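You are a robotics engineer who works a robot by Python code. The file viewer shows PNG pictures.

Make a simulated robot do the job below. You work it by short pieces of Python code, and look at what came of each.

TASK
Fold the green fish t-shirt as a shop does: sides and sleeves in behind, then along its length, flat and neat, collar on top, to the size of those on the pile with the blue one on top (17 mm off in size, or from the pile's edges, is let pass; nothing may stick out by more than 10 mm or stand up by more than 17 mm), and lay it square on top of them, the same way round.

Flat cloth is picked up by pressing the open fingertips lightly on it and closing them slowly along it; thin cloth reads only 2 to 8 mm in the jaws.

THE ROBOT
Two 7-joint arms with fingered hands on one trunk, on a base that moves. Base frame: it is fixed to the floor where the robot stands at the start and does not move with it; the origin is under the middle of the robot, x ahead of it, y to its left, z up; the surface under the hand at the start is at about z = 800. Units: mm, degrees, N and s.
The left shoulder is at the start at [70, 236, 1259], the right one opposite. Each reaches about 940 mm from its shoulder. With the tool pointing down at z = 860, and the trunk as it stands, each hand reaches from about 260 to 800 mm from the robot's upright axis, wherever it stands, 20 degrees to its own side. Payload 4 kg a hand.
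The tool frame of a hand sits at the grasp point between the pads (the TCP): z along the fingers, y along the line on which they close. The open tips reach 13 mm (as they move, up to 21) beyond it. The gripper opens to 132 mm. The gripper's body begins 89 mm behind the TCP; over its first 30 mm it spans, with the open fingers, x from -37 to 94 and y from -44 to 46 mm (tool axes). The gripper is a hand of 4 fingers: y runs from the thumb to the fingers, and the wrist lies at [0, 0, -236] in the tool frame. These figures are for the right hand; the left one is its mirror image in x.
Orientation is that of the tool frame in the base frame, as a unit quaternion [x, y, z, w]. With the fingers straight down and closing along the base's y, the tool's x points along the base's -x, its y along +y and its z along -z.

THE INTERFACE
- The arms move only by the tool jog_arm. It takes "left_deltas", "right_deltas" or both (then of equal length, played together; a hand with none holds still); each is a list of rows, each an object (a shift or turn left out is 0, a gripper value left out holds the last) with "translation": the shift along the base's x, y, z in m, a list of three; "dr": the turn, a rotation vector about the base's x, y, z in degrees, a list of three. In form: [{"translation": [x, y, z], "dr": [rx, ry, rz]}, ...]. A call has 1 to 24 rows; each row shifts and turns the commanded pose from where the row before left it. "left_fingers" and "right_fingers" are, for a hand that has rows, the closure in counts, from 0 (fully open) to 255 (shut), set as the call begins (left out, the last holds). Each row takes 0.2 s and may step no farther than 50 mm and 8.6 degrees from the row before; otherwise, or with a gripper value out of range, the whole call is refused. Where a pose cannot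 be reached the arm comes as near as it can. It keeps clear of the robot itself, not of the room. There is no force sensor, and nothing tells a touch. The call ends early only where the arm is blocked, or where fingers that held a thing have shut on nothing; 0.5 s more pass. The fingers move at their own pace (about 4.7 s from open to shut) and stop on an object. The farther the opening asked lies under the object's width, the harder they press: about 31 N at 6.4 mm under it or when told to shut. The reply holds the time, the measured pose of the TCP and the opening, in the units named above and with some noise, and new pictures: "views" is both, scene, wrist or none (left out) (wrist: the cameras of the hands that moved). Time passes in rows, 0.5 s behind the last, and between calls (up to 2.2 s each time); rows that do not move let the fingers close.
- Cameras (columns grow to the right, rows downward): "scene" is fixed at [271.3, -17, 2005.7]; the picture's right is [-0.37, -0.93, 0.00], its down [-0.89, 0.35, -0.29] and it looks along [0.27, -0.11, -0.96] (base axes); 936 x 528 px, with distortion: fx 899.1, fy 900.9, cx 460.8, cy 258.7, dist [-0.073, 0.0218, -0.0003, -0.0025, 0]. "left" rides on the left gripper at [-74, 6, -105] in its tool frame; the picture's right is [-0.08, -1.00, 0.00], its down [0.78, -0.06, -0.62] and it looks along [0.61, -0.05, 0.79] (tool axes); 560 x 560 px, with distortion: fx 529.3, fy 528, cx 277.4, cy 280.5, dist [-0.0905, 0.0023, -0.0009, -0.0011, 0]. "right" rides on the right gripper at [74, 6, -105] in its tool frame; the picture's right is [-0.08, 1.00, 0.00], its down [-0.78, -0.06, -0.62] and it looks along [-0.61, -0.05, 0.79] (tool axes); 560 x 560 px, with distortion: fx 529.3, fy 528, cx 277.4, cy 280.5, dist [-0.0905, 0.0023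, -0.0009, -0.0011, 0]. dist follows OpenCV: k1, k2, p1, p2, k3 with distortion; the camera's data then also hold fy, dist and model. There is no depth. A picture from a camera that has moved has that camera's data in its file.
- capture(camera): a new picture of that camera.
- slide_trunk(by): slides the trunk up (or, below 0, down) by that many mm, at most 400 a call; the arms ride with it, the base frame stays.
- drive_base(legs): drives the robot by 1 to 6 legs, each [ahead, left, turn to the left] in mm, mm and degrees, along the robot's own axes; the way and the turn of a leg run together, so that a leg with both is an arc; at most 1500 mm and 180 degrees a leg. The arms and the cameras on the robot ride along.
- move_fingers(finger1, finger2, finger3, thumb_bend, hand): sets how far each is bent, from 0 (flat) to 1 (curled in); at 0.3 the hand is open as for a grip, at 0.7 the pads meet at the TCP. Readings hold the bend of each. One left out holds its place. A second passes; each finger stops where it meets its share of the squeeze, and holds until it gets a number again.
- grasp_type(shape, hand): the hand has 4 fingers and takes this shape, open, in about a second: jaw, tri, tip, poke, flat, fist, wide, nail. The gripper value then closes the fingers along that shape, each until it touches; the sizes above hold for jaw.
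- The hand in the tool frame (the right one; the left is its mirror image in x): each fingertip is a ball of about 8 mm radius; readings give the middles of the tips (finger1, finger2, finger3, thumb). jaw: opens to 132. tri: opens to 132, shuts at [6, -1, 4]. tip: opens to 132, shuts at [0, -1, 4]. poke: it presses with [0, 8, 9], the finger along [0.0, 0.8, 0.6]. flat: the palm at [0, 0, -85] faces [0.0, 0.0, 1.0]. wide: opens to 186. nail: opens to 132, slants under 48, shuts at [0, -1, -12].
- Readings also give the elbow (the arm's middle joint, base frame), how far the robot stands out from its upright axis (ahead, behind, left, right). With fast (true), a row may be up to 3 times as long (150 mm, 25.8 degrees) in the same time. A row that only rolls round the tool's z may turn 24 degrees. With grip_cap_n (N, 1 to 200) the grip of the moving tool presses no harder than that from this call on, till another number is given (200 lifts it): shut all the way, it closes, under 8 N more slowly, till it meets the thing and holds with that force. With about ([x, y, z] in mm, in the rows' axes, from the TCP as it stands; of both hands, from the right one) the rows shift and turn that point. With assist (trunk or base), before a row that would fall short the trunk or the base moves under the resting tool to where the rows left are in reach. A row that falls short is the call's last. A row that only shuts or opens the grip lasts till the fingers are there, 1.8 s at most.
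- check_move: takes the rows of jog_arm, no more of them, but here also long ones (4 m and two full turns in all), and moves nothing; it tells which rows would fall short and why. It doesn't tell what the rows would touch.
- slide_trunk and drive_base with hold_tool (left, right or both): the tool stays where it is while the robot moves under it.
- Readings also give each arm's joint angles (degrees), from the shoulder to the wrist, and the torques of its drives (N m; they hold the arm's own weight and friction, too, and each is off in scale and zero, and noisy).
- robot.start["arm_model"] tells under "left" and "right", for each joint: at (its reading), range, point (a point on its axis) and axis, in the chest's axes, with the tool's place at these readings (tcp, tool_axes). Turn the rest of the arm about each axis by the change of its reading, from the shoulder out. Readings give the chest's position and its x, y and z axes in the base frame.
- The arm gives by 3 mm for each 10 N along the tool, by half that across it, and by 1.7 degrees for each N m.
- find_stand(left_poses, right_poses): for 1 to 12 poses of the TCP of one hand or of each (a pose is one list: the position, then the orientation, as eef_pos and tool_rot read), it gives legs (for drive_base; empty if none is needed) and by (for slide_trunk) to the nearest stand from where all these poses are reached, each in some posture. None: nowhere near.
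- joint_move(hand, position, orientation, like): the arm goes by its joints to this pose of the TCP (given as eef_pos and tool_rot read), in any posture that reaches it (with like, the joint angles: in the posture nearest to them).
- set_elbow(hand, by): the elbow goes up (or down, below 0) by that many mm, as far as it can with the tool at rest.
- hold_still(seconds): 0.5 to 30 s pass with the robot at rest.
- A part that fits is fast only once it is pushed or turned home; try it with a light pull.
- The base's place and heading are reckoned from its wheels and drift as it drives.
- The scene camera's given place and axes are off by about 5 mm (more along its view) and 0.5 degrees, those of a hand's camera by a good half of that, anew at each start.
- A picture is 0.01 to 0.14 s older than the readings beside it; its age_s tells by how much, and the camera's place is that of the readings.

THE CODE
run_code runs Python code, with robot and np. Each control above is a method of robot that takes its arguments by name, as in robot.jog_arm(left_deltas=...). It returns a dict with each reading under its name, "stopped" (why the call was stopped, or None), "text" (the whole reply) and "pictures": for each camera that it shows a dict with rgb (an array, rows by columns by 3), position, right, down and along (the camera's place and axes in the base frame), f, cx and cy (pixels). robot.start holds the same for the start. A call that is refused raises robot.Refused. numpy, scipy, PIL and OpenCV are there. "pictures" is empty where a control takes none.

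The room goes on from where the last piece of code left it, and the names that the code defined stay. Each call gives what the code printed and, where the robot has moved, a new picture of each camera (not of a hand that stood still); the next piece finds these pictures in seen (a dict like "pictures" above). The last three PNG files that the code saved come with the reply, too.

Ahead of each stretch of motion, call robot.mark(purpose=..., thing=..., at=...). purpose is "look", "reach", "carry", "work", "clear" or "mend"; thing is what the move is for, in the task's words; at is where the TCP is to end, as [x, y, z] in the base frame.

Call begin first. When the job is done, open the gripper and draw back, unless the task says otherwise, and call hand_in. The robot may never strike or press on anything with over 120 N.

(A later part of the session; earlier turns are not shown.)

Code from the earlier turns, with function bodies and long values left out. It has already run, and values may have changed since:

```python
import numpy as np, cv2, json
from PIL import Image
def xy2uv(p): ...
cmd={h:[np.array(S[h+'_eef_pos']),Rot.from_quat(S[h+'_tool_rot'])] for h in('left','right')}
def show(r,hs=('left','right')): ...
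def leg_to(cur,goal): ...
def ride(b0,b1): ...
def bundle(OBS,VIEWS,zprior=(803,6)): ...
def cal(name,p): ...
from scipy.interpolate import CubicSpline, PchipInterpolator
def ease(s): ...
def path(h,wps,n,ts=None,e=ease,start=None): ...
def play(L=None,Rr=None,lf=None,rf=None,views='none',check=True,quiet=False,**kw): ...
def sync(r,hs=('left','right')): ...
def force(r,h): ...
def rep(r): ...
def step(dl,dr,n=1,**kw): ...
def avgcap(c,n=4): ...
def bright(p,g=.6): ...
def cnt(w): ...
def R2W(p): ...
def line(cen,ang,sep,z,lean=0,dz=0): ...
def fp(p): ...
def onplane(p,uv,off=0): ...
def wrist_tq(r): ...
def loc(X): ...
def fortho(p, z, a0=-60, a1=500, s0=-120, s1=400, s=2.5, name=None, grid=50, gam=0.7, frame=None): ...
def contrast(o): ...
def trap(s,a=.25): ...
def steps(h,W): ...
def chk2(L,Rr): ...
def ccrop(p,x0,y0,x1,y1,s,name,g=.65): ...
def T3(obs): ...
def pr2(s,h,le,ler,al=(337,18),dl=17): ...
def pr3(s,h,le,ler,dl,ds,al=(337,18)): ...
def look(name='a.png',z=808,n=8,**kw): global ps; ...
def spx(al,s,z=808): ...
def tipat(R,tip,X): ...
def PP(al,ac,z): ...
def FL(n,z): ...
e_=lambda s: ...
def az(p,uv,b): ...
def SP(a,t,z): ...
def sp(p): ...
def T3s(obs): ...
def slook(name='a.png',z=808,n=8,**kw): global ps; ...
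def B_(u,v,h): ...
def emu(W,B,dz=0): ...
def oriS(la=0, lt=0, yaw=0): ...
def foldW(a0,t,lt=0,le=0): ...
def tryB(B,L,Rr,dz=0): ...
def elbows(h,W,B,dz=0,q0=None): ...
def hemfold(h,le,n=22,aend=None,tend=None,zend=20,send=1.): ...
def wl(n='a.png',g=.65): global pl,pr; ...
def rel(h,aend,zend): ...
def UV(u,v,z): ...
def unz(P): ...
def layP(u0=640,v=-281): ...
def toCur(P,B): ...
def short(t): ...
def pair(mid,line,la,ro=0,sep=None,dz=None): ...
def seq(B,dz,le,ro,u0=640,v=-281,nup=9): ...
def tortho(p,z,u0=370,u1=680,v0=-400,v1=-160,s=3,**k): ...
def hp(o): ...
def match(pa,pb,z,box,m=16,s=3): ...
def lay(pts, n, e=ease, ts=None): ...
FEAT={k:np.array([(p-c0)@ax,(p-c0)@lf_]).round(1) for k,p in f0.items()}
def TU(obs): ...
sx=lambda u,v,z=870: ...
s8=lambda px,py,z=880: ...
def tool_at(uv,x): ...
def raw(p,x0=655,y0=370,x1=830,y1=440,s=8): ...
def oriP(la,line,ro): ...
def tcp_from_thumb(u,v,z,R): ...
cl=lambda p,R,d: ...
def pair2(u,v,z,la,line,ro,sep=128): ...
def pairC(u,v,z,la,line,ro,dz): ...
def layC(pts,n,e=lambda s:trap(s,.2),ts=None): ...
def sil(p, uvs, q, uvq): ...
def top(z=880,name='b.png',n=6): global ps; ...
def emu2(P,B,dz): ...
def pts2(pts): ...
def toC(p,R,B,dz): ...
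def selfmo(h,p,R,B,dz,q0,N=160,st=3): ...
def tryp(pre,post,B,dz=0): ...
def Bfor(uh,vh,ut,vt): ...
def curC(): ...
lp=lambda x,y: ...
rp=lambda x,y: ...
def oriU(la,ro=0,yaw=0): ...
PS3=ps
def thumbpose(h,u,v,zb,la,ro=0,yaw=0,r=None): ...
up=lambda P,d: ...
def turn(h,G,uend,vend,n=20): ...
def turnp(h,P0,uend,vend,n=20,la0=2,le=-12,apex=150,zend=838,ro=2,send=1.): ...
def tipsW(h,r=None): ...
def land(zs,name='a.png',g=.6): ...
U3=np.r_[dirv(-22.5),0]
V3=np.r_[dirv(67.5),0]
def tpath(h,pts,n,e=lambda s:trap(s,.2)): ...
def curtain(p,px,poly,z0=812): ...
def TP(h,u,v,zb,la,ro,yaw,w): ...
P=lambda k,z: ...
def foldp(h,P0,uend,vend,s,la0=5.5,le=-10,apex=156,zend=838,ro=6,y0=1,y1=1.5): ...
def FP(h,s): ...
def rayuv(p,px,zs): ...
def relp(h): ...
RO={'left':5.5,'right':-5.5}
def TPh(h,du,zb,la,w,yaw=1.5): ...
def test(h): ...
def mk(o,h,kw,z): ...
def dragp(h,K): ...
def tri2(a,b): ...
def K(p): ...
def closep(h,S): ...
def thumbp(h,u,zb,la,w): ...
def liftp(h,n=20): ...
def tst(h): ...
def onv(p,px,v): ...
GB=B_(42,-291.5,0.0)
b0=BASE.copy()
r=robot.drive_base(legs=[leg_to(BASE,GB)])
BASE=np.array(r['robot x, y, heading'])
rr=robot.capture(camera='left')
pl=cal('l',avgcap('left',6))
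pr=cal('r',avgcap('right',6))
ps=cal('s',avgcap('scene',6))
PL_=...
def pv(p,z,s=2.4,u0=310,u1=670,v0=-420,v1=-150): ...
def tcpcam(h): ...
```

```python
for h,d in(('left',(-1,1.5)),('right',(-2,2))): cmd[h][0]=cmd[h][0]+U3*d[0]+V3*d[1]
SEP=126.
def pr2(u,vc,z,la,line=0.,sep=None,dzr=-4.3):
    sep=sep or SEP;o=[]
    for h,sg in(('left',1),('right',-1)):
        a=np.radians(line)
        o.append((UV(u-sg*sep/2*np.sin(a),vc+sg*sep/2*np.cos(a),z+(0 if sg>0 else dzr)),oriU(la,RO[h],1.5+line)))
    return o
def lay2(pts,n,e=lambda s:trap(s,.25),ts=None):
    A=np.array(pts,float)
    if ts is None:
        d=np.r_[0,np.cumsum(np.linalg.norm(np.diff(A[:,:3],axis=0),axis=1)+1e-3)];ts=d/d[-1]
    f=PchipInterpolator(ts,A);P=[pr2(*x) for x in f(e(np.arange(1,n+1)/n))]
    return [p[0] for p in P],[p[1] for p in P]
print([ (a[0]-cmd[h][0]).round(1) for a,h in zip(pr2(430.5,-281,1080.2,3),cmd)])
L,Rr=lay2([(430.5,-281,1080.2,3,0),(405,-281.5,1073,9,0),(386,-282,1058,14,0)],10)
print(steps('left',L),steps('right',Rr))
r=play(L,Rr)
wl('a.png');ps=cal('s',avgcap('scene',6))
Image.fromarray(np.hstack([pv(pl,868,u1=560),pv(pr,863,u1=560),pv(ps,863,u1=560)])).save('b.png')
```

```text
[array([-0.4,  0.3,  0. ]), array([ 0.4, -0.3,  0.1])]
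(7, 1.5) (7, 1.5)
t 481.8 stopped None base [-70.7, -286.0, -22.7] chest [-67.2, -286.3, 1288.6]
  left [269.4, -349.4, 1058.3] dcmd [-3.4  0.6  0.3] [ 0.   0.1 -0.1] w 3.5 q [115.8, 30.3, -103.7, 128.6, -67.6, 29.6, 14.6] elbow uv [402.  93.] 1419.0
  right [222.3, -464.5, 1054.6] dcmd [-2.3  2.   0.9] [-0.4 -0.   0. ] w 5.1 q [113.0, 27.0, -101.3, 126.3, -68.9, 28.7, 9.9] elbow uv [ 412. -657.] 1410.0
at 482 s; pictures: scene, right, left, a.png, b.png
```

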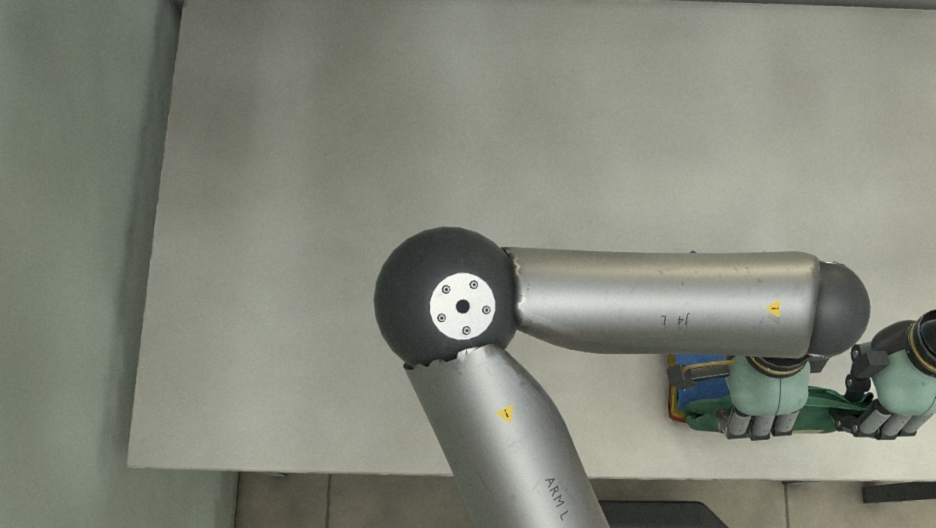

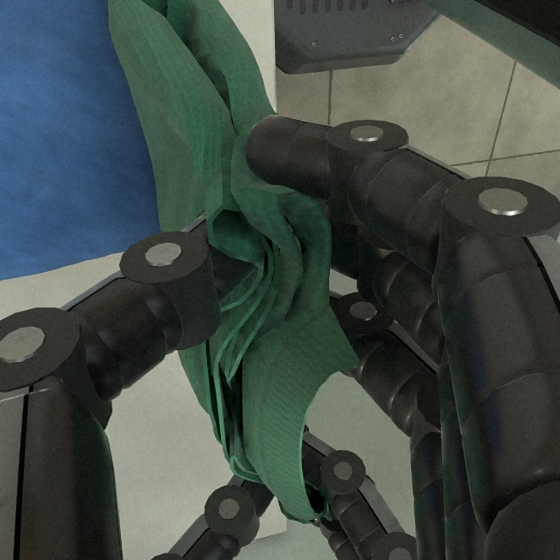

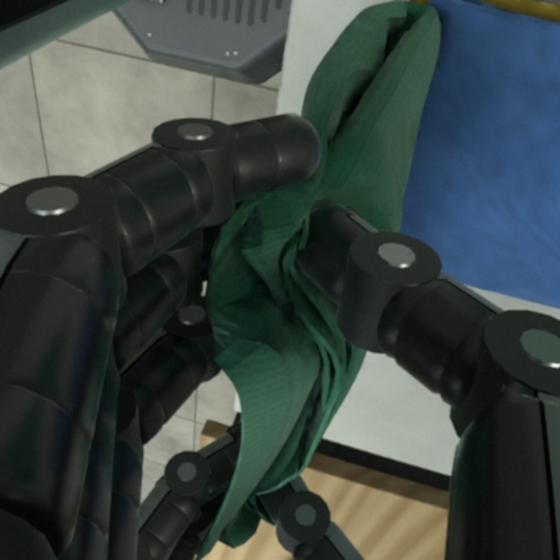

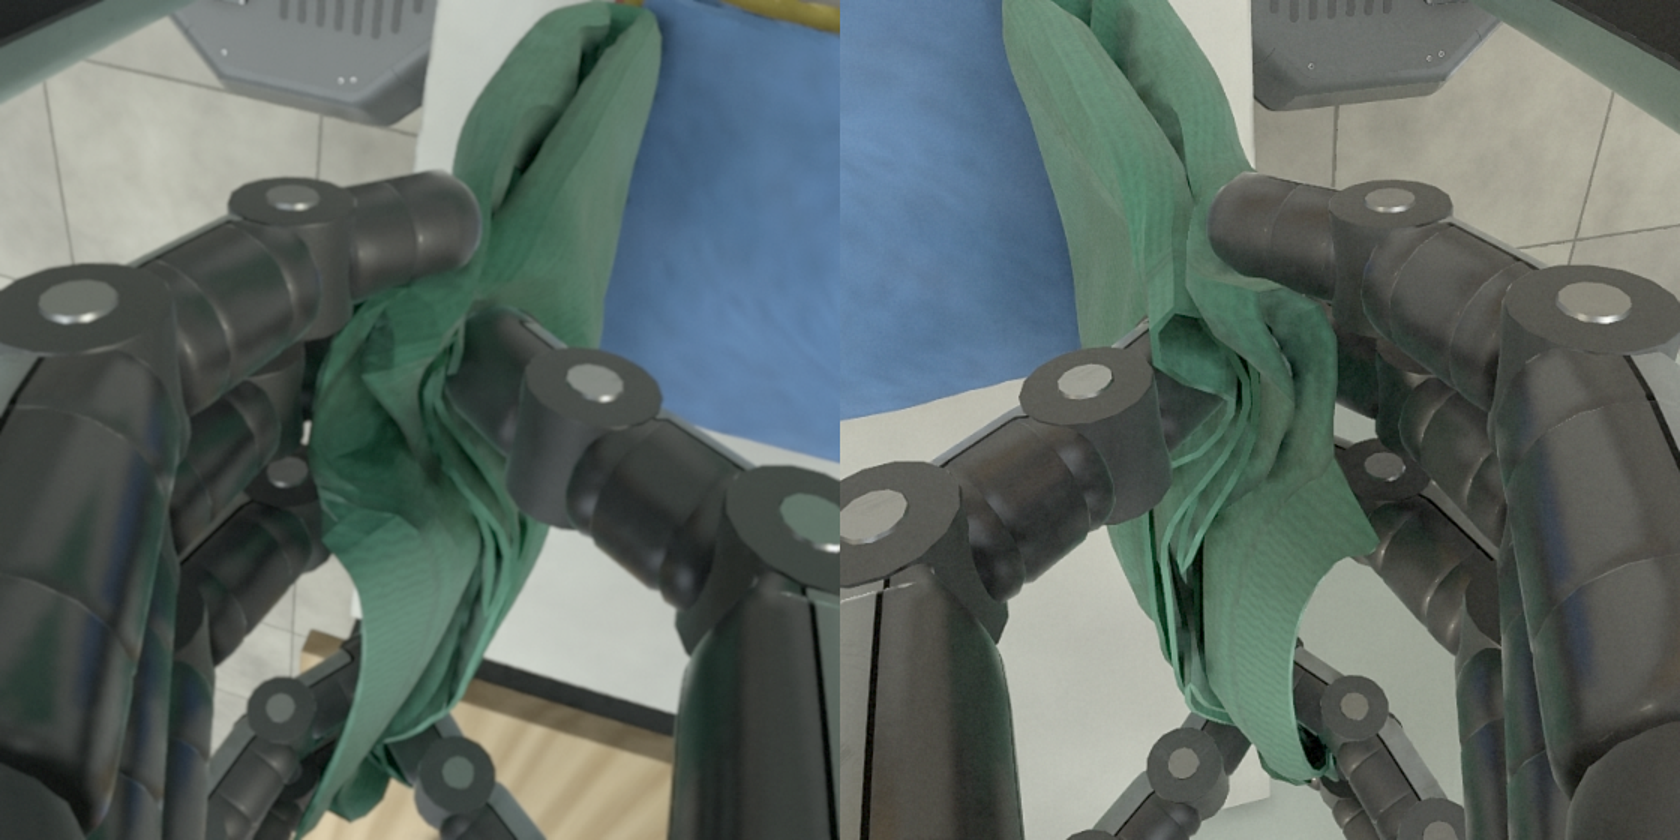

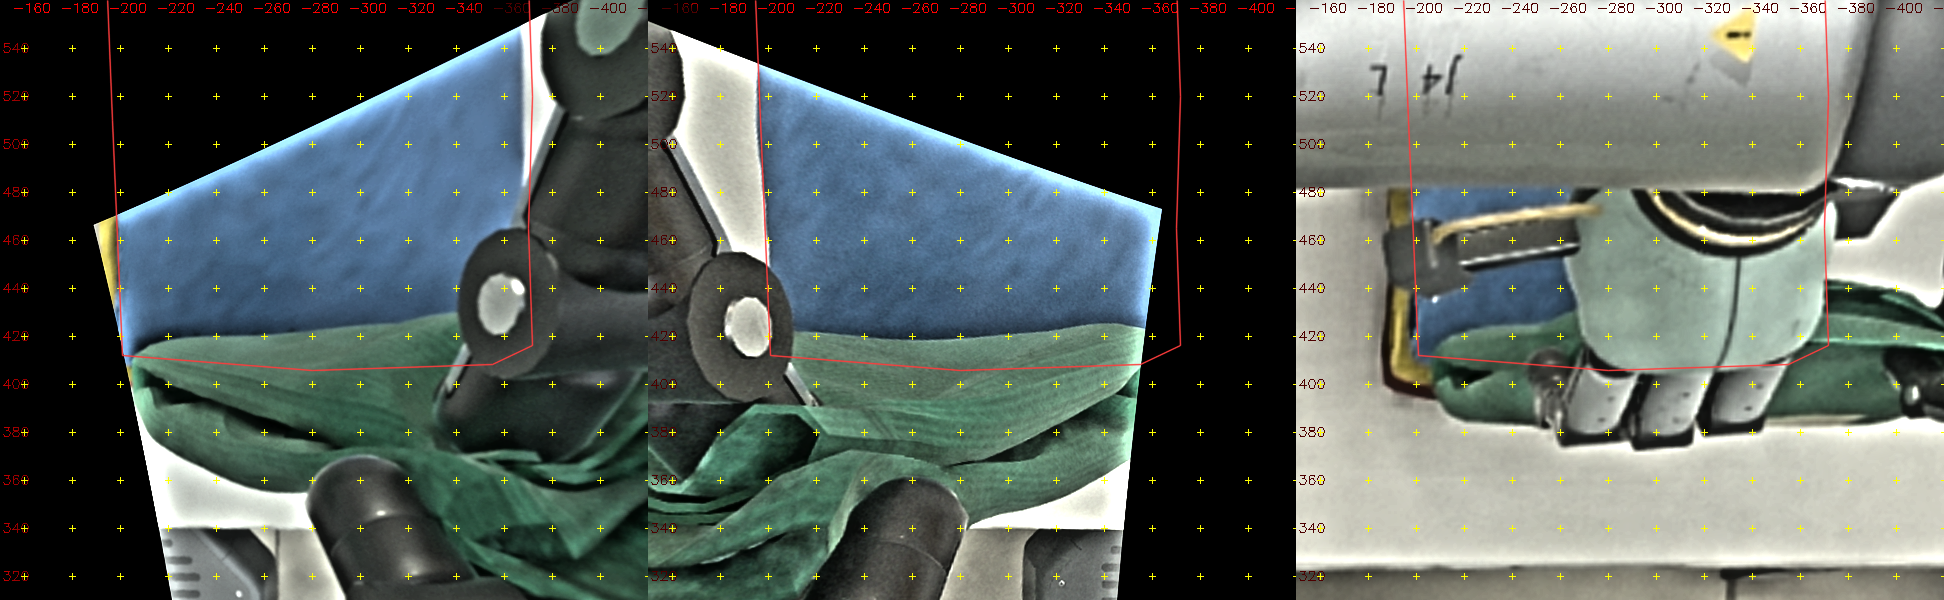

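```python
L,Rr=lay2([(386,-282,1058,14,0),(396,-282,1041,15.5,0),(445,-282,1025,19,0),(478,-282,1002,22,0),(505,-282,976,25,0)],14,e=lambda s:trap(s,.2))
print(steps('left',L),steps('right',Rr))
r=play(L,Rr)
wl('a.png');ps=cal('s',avgcap('scene',6))
Image.fromarray(np.hstack([pv(pl,872,u1=620),pv(pr,867,u1=620),pv(ps,872,u1=620)])).save('b.png')
```

```text
(14, 1.0) (14, 1.0)
t 485.2 stopped None base [-70.7, -286.0, -22.7] chest [-66.1, -286.8, 1288.4]
  left [379.0, -395.5, 976.2] dcmd [-3.8  0.1  0.2] [-0.1  0.  -0.2] w 3.0 q [106.1, 17.3, -118.3, 90.8, -69.0, 39.9, -14.3] elbow uv [445.  20.] 1368.0
  right [332.5, -510.5, 972.4] dcmd [-2.   1.5  0.7] [-0.5 -0.1 -0.1] w 5.0 q [104.4, 14.6, -116.7, 88.2, -69.7, 39.7, -19.5] elbow uv [ 447. -589.] 1361.1
at 492 s; pictures: scene, right, left, a.png, b.png
```

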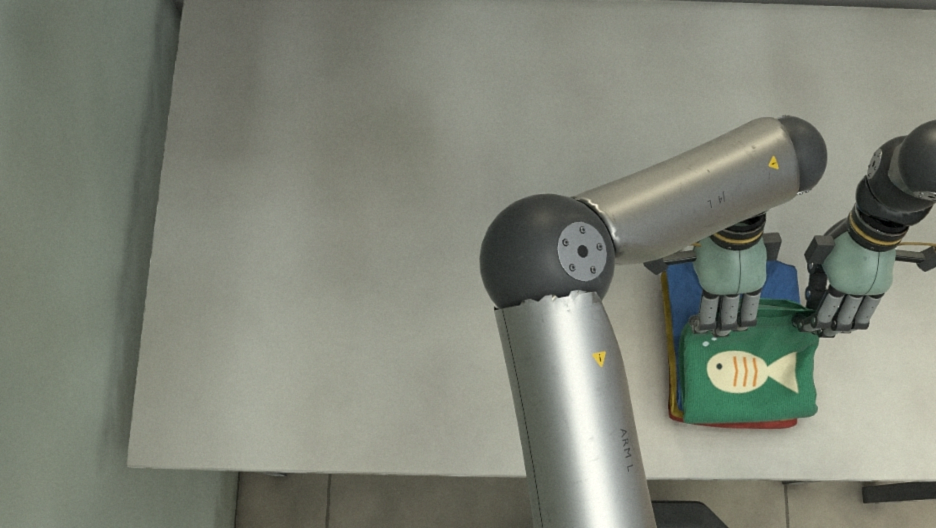

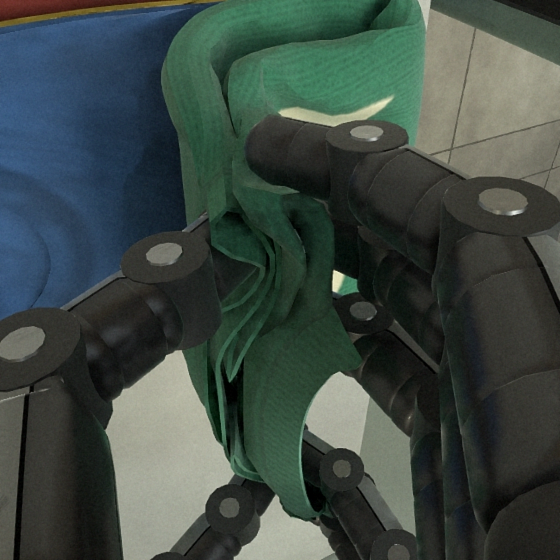

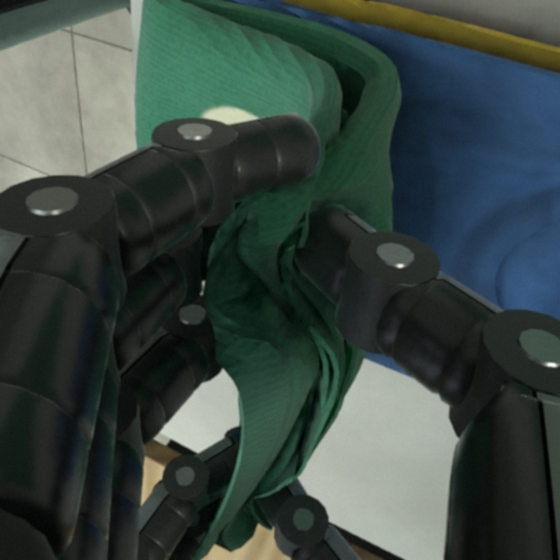

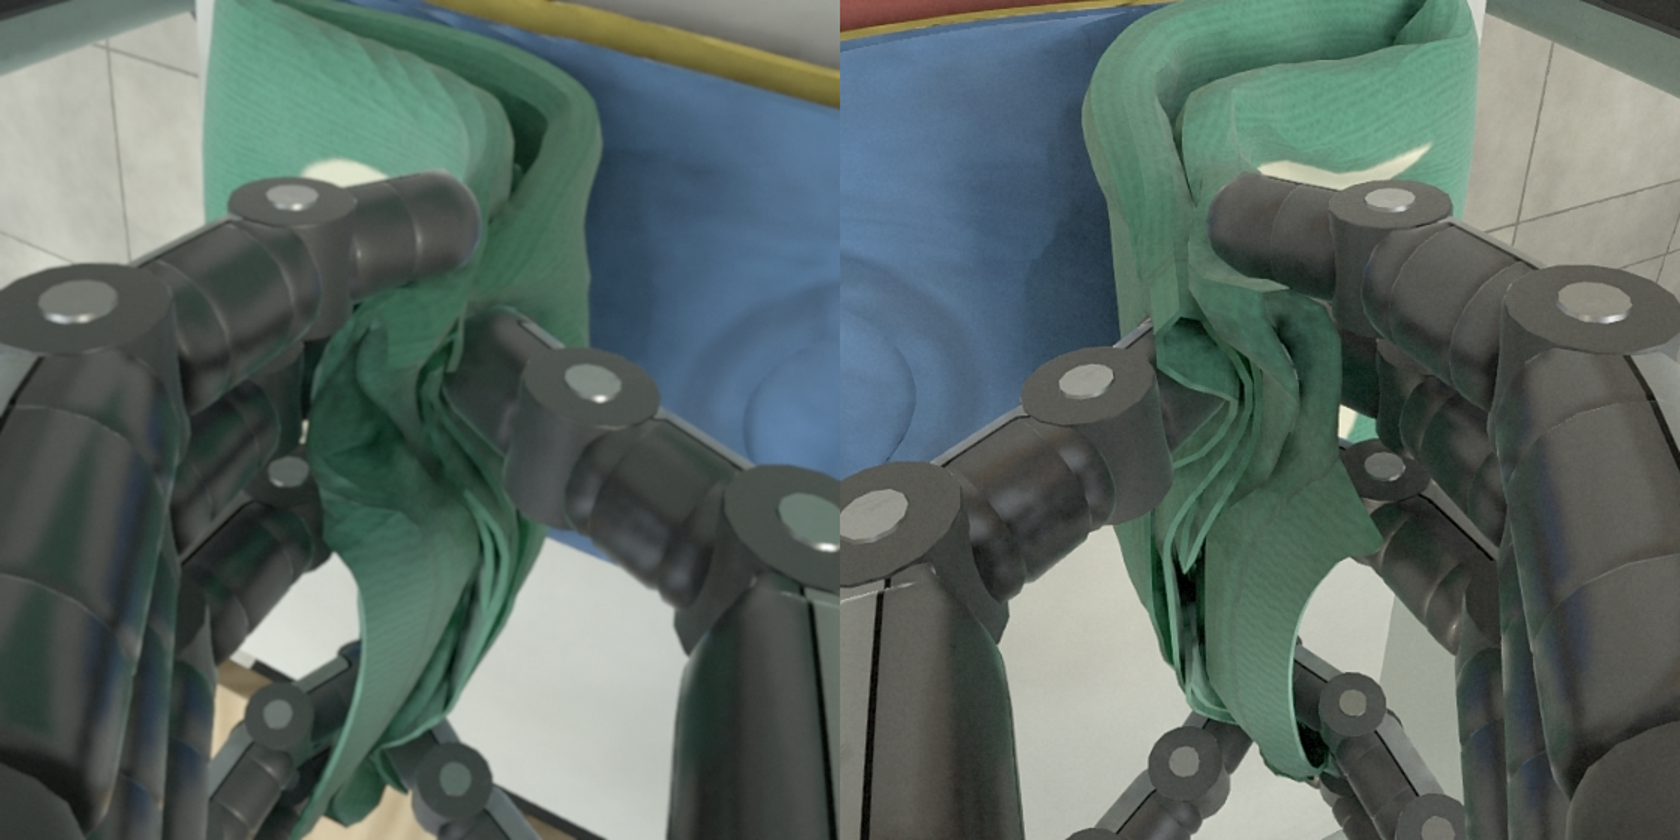

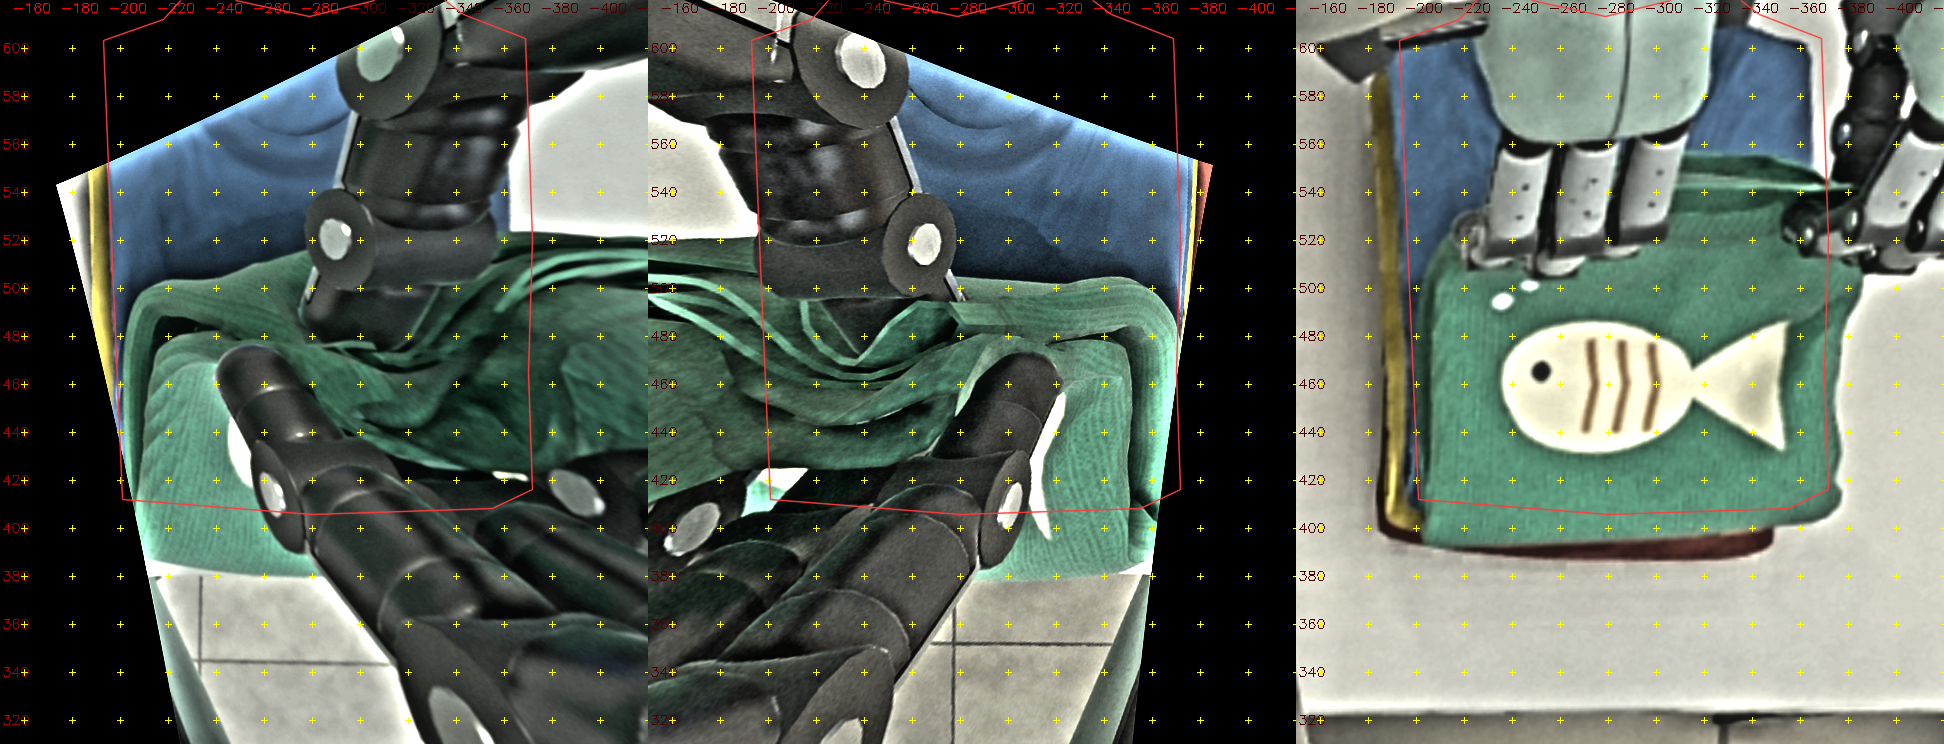

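```python
L,Rr=lay2([(505,-282,976,25,0),(537,-281.5,946,27.5,-.3),(562,-281,914,29.5,-.6),(576,-281,894,30,-.7)],9,e=lambda s:trap(s,.25))
print(steps('left',L),steps('right',Rr))
r=play(L,Rr)
wl('a.png');ps=cal('s',avgcap('scene',6))
Image.fromarray(np.hstack([pv(pl,872),pv(pr,867),pv(ps,875)])).save('b.png')
for h in cmd:
    T=tipsW(h);print(h,[ (xy2uv(t).round(1),round(t[2]-8,1)) for t in T])
```

```text
(16, 0.9) (16, 0.9)
t 498.1 stopped None base [-70.7, -286.0, -22.7] chest [-65.9, -286.9, 1288.7]
  left [446.1, -421.0, 894.5] dcmd [-3.3  1.1  0.5] [ 0.1  0.  -0.1] w 3.0 q [98.3, -1.3, -141.3, 58.5, -58.2, 60.7, -26.2] elbow uv [460. -84.] 1315.2
  right [398.3, -536.5, 890.5] dcmd [-1.5  1.4  0.8] [-0.6 -0.2  0. ] w 5.0 q [94.1, -4.1, -136.2, 50.8, -67.8, 59.2, -37.9] elbow uv [ 458. -481.] 1291.1
left [(array([ 569.4, -195.1]), 882.4), (array([ 560.8, -218.9]), 884.5), (array([ 570.3, -242.1]), 885.5), (array([ 582.6, -217.5]), 879.2)]
right [(array([ 570.3, -365.5]), 878.3), (array([ 560.5, -342.9]), 883.0), (array([ 569.4, -320.3]), 882.0), (array([ 583.2, -342.8]), 874.5)]
at 498 s; pictures: scene, right, left, a.png, b.png
```

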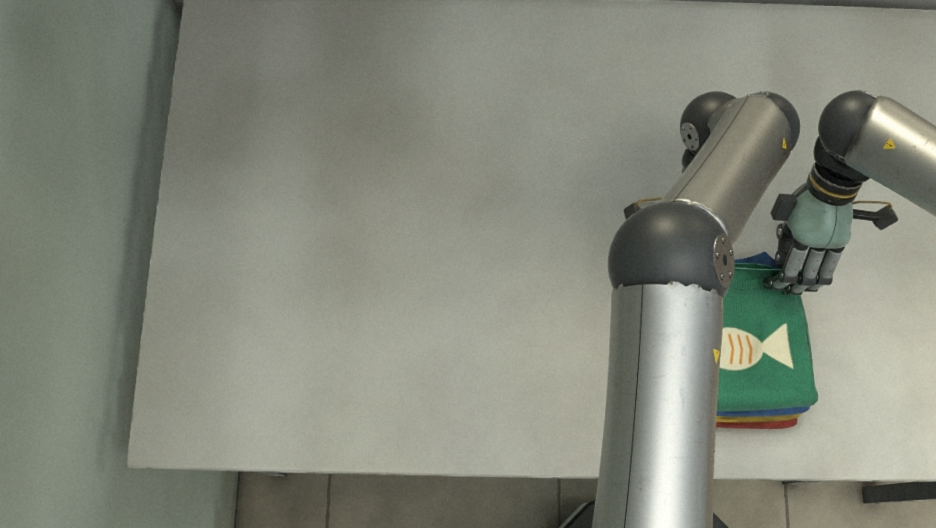

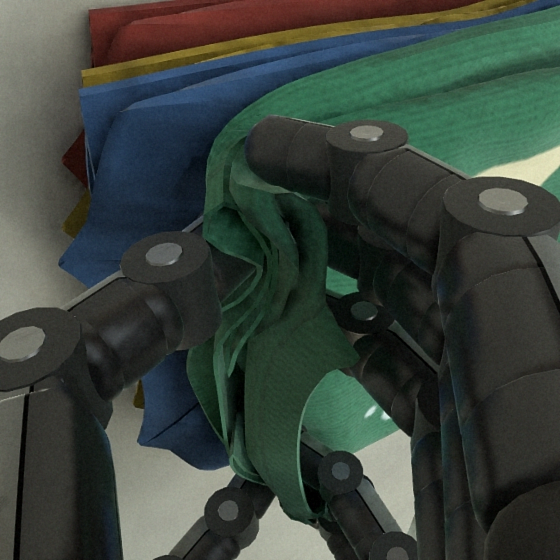

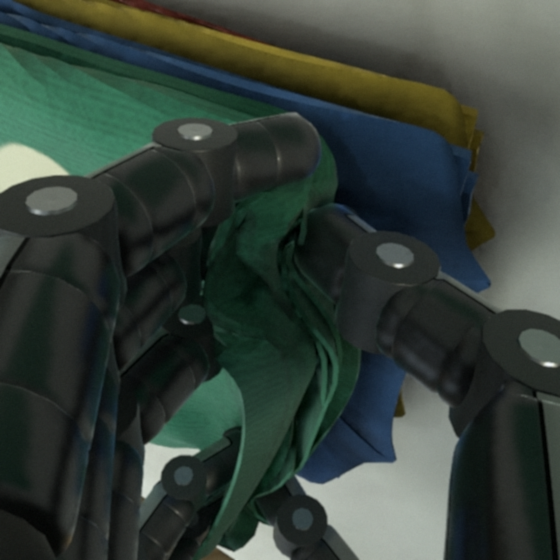

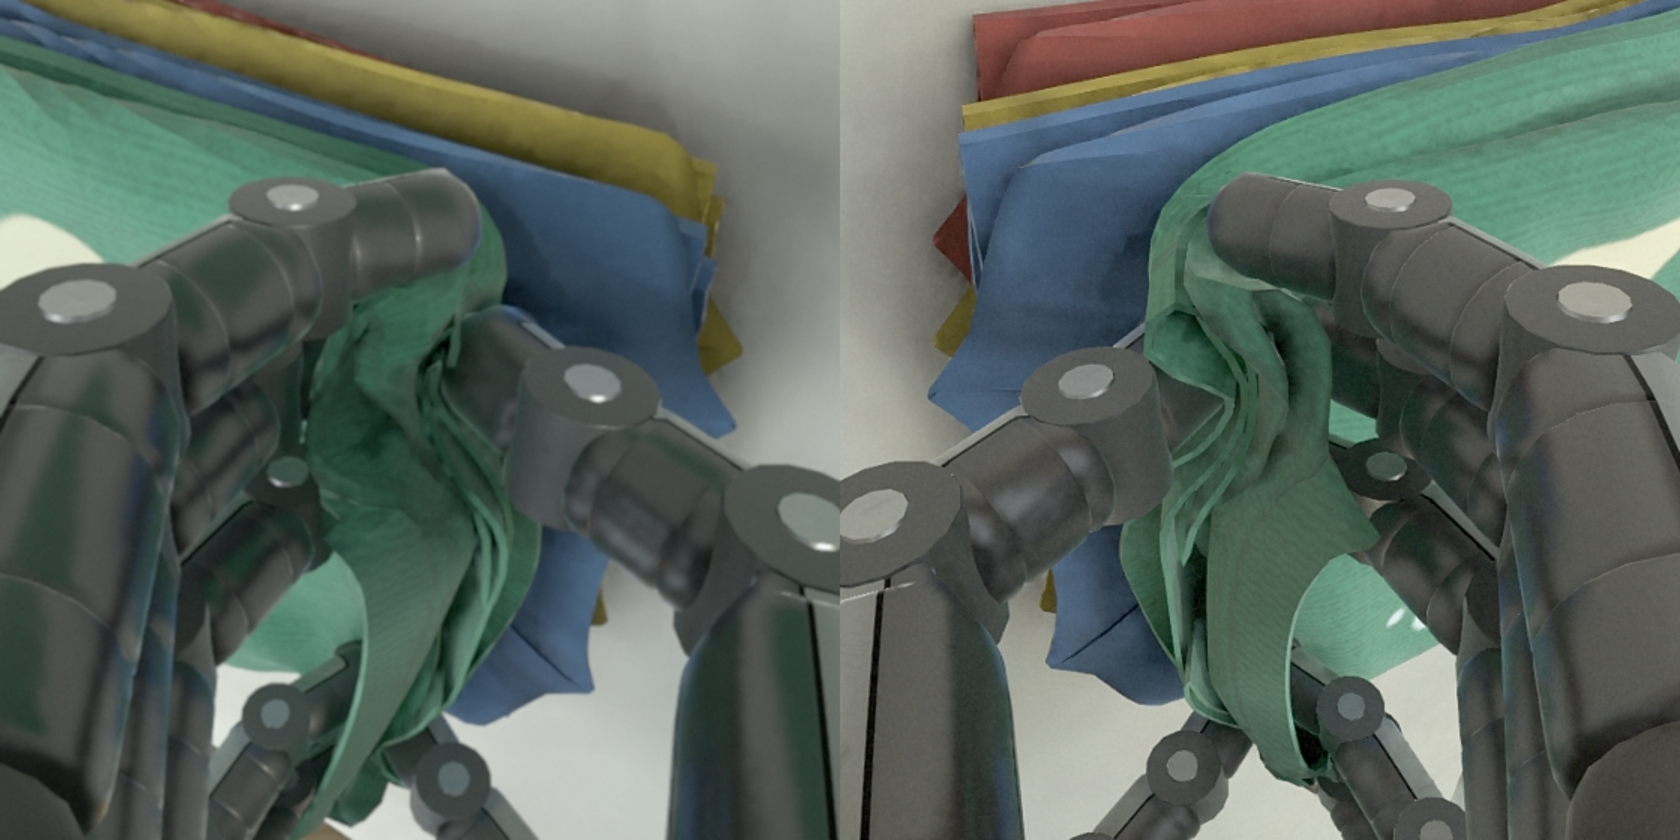

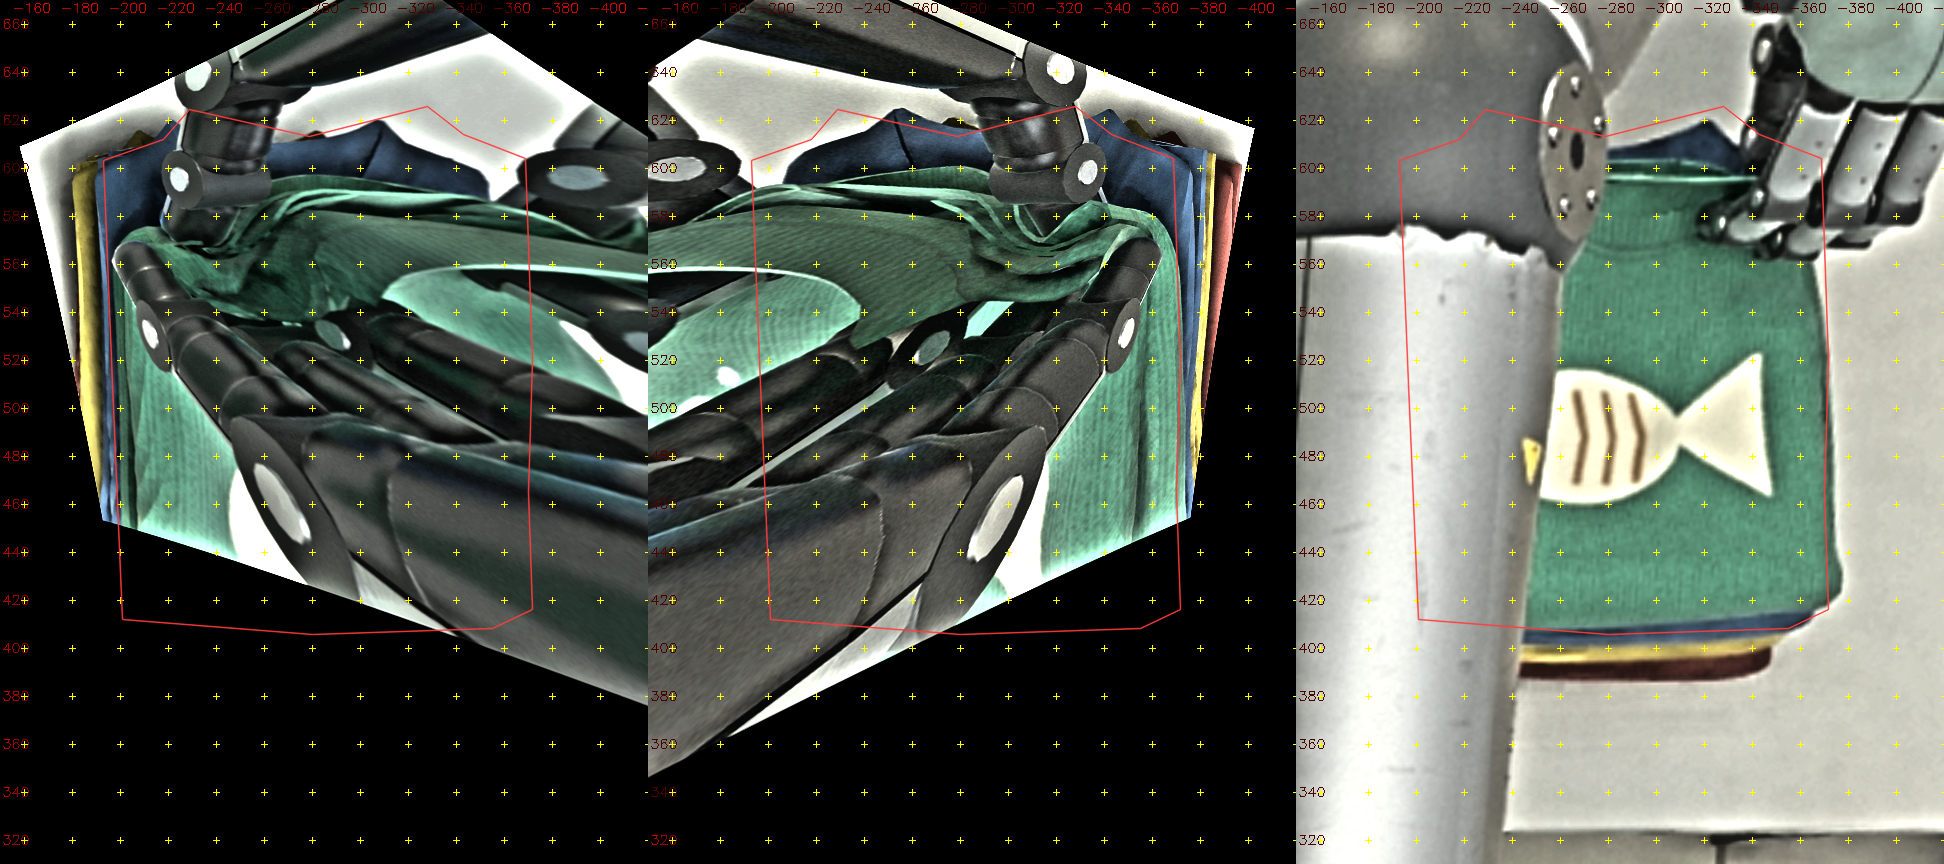

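```python
print(type(FEAT), FEAT if not isinstance(FEAT,np.ndarray) else FEAT.round(1))
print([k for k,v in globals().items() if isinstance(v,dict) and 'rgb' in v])
ps=cal('s',avgcap('scene',12))
Image.fromarray(pv(ps,888,s=4,u0=380,u1=650,v0=-400,v1=-220)).save('b.png')
```

```text
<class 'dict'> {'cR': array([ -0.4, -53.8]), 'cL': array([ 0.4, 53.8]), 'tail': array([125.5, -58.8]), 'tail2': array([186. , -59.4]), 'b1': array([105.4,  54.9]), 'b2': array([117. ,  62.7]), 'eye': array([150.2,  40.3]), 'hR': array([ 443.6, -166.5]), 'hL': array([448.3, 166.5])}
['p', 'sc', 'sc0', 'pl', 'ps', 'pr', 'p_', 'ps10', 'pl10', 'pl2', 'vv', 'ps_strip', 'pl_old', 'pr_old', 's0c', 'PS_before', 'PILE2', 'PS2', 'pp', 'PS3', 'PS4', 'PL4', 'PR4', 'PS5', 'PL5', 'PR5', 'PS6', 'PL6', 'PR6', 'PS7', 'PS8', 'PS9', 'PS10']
at 498 s; pictures: b.png
```

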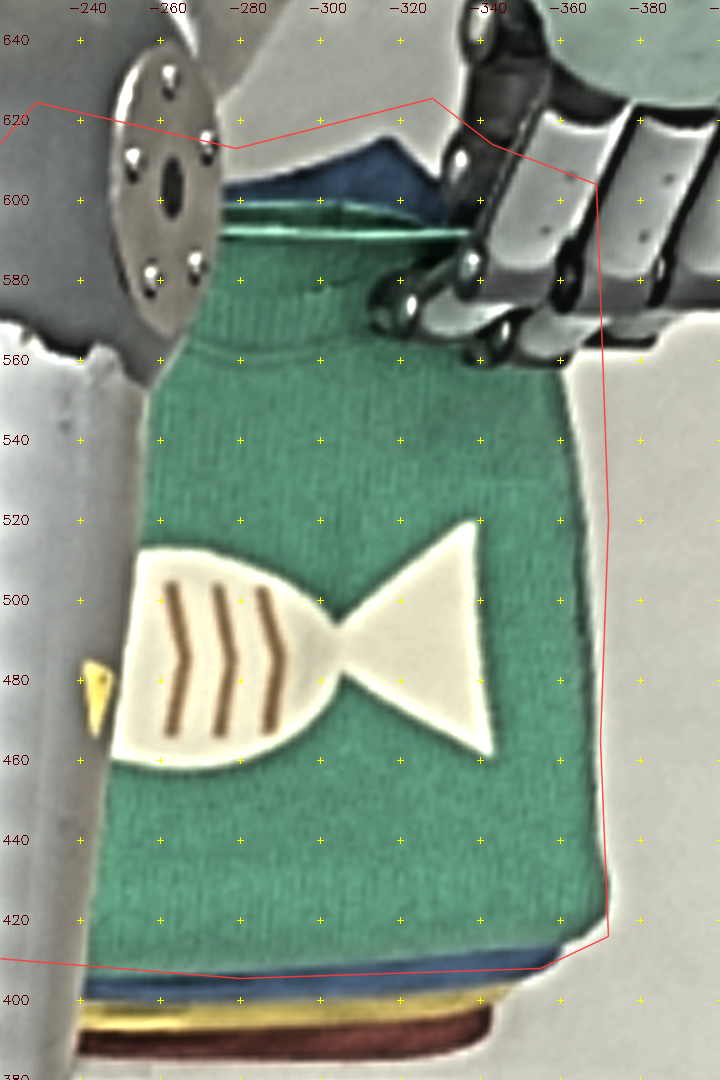

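```python
ims=[]
for n in ['PS4','PS5','PS6','PS7','PS8','PS9','PS10','PS3']:
    im=np.array(Image.fromarray(globals()[n]['rgb']).resize((468,264)));cv2.putText(im,n,(5,20),0,.7,(255,0,0),2);ims.append(im)
Image.fromarray(np.vstack([np.hstack(ims[:4]),np.hstack(ims[4:])])).save('a.png')
```

```text
at 498 s; pictures: a.png
```

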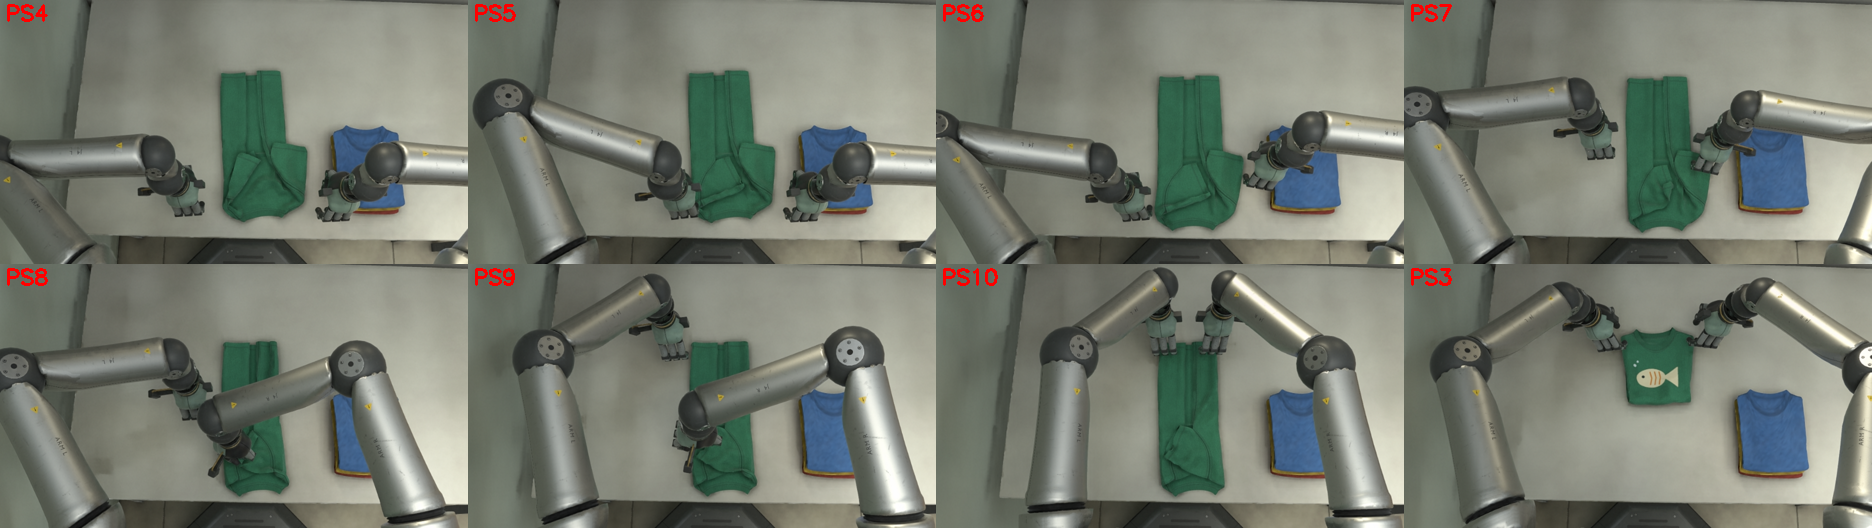

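```python
a=contrast(tortho(PS3,828,u0=580,u1=850,v0=-150,v1=100,s=4,grid=20))
b=contrast(tortho(PS3,859,u0=380,u1=650,v0=-400,v1=-170,s=4,grid=20))
Image.fromarray(np.hstack([a,b])).save('a.png')
```

```text
at 498 s; pictures: a.png
```

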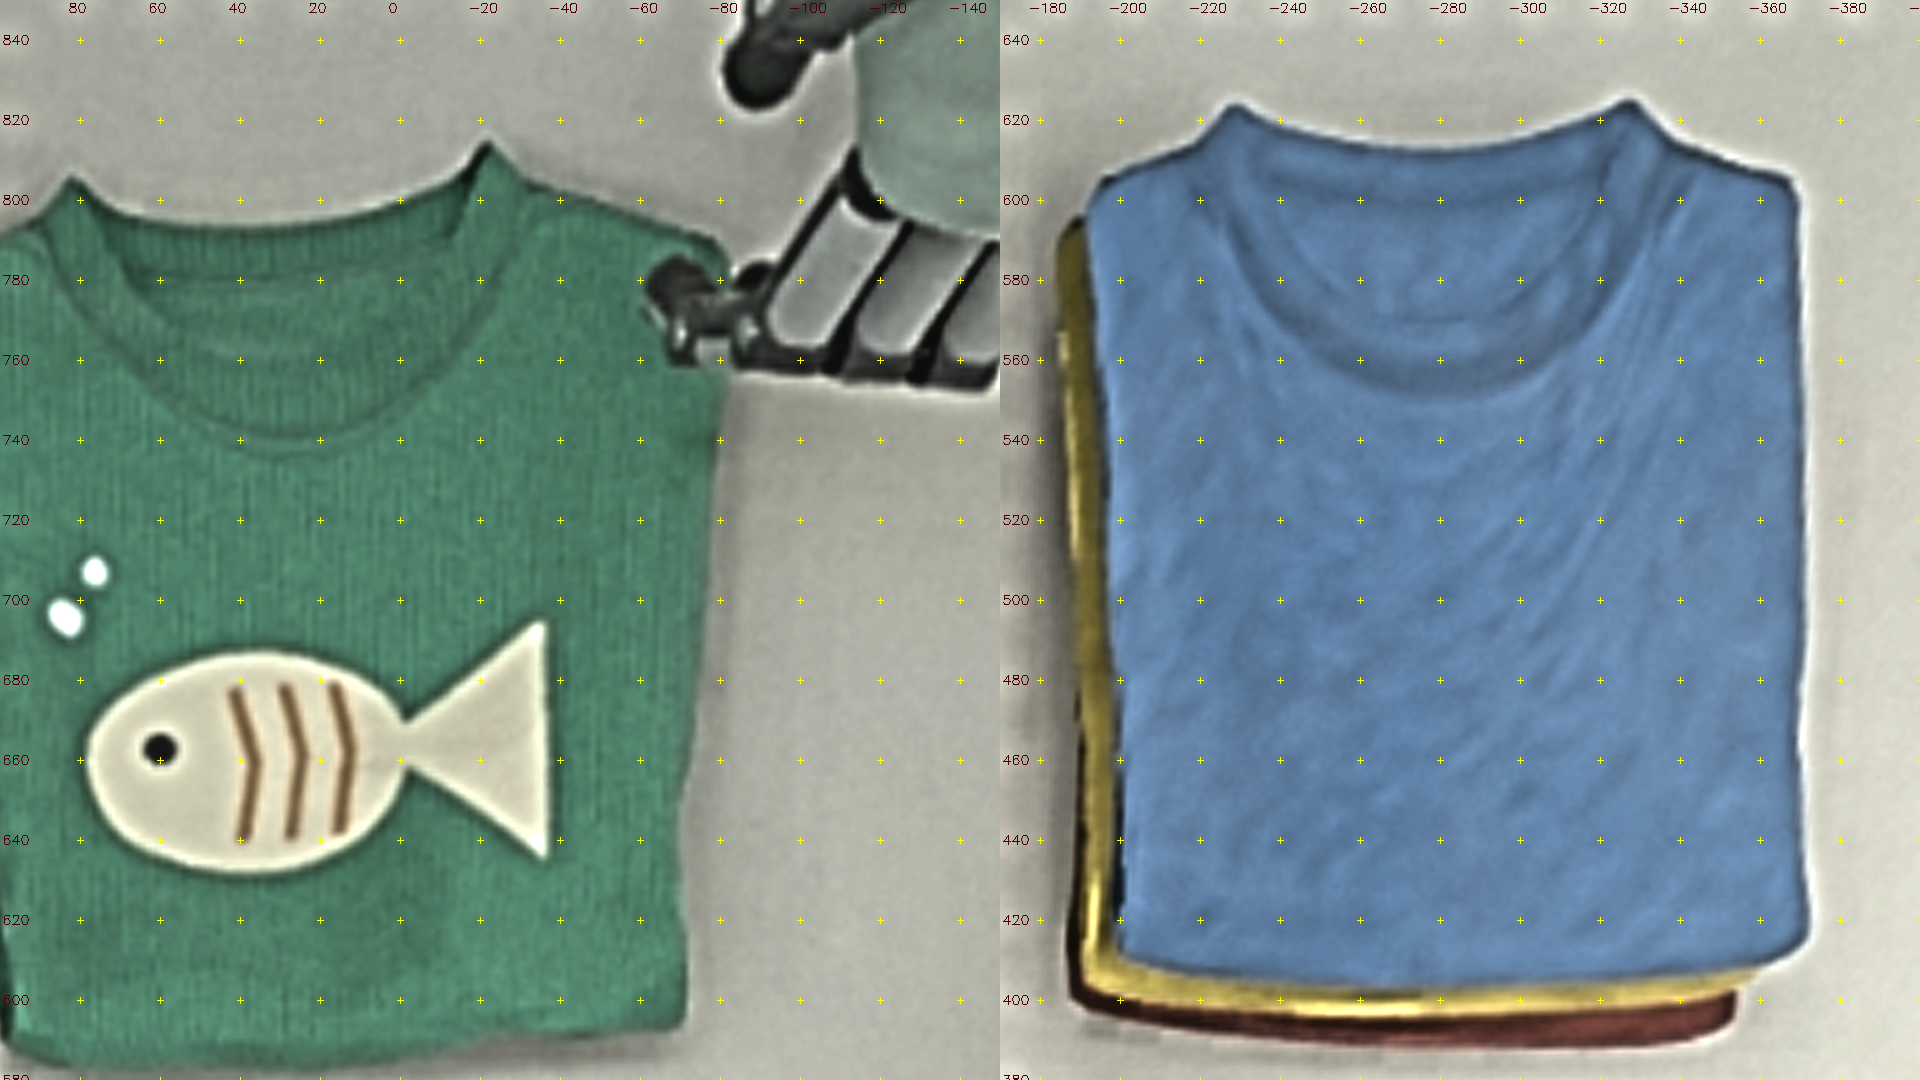

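```python
PSlay1=ps
robot.mark(purpose='mend',thing='green fish t-shirt',at=[float(x) for x in pr2(564.5,-281.5,894,30)[0][0]])
up_=[(576,-281,894,30,-.7,126,-4.3),(567,-281,915,29,-.7,126,-4.8),(546,-281.5,947,27.5,-.5,126,-5.5),(515,-282,978,25,-.3,126,-6.3),(486,-282,1005,22,0,126,-7),(450,-282,1031,19,0,126,-7.5),(412,-282,1051,16,0,126,-8),(382,-282.5,1058,14,0,126,-8)]
L,Rr=lay2(up_,20,e=lambda s:trap(s,.22))
print(steps('left',L),steps('right',Rr))
r=play(L,Rr)
wl('a.png');ps=cal('s',avgcap('scene',6))
Image.fromarray(np.hstack([pv(pl,868,u1=560),pv(pr,863,u1=560),pv(ps,863,u1=560)])).save('b.png')
```

```text
(17, 1.3) (17, 1.3)
t 502.5 stopped None base [-70.7, -286.0, -22.7] chest [-67.2, -286.4, 1288.4]
  left [265.2, -347.8, 1058.0] dcmd [-3.7  1.2  0. ] [ 0.6  0.5 -0.4] w 2.9 q [117.1, 29.7, -105.2, 129.1, -66.0, 30.3, 15.4] elbow uv [400.  89.] 1425.8
  right [218.2, -463.6, 1050.8] dcmd [-2.5  1.8  0.8] [-0.3  0.3 -0.4] w 5.0 q [111.4, 27.4, -100.1, 126.9, -70.0, 27.9, 10.6] elbow uv [ 414. -660.] 1401.0
at 503 s; pictures: scene, right, left, a.png, b.png
```

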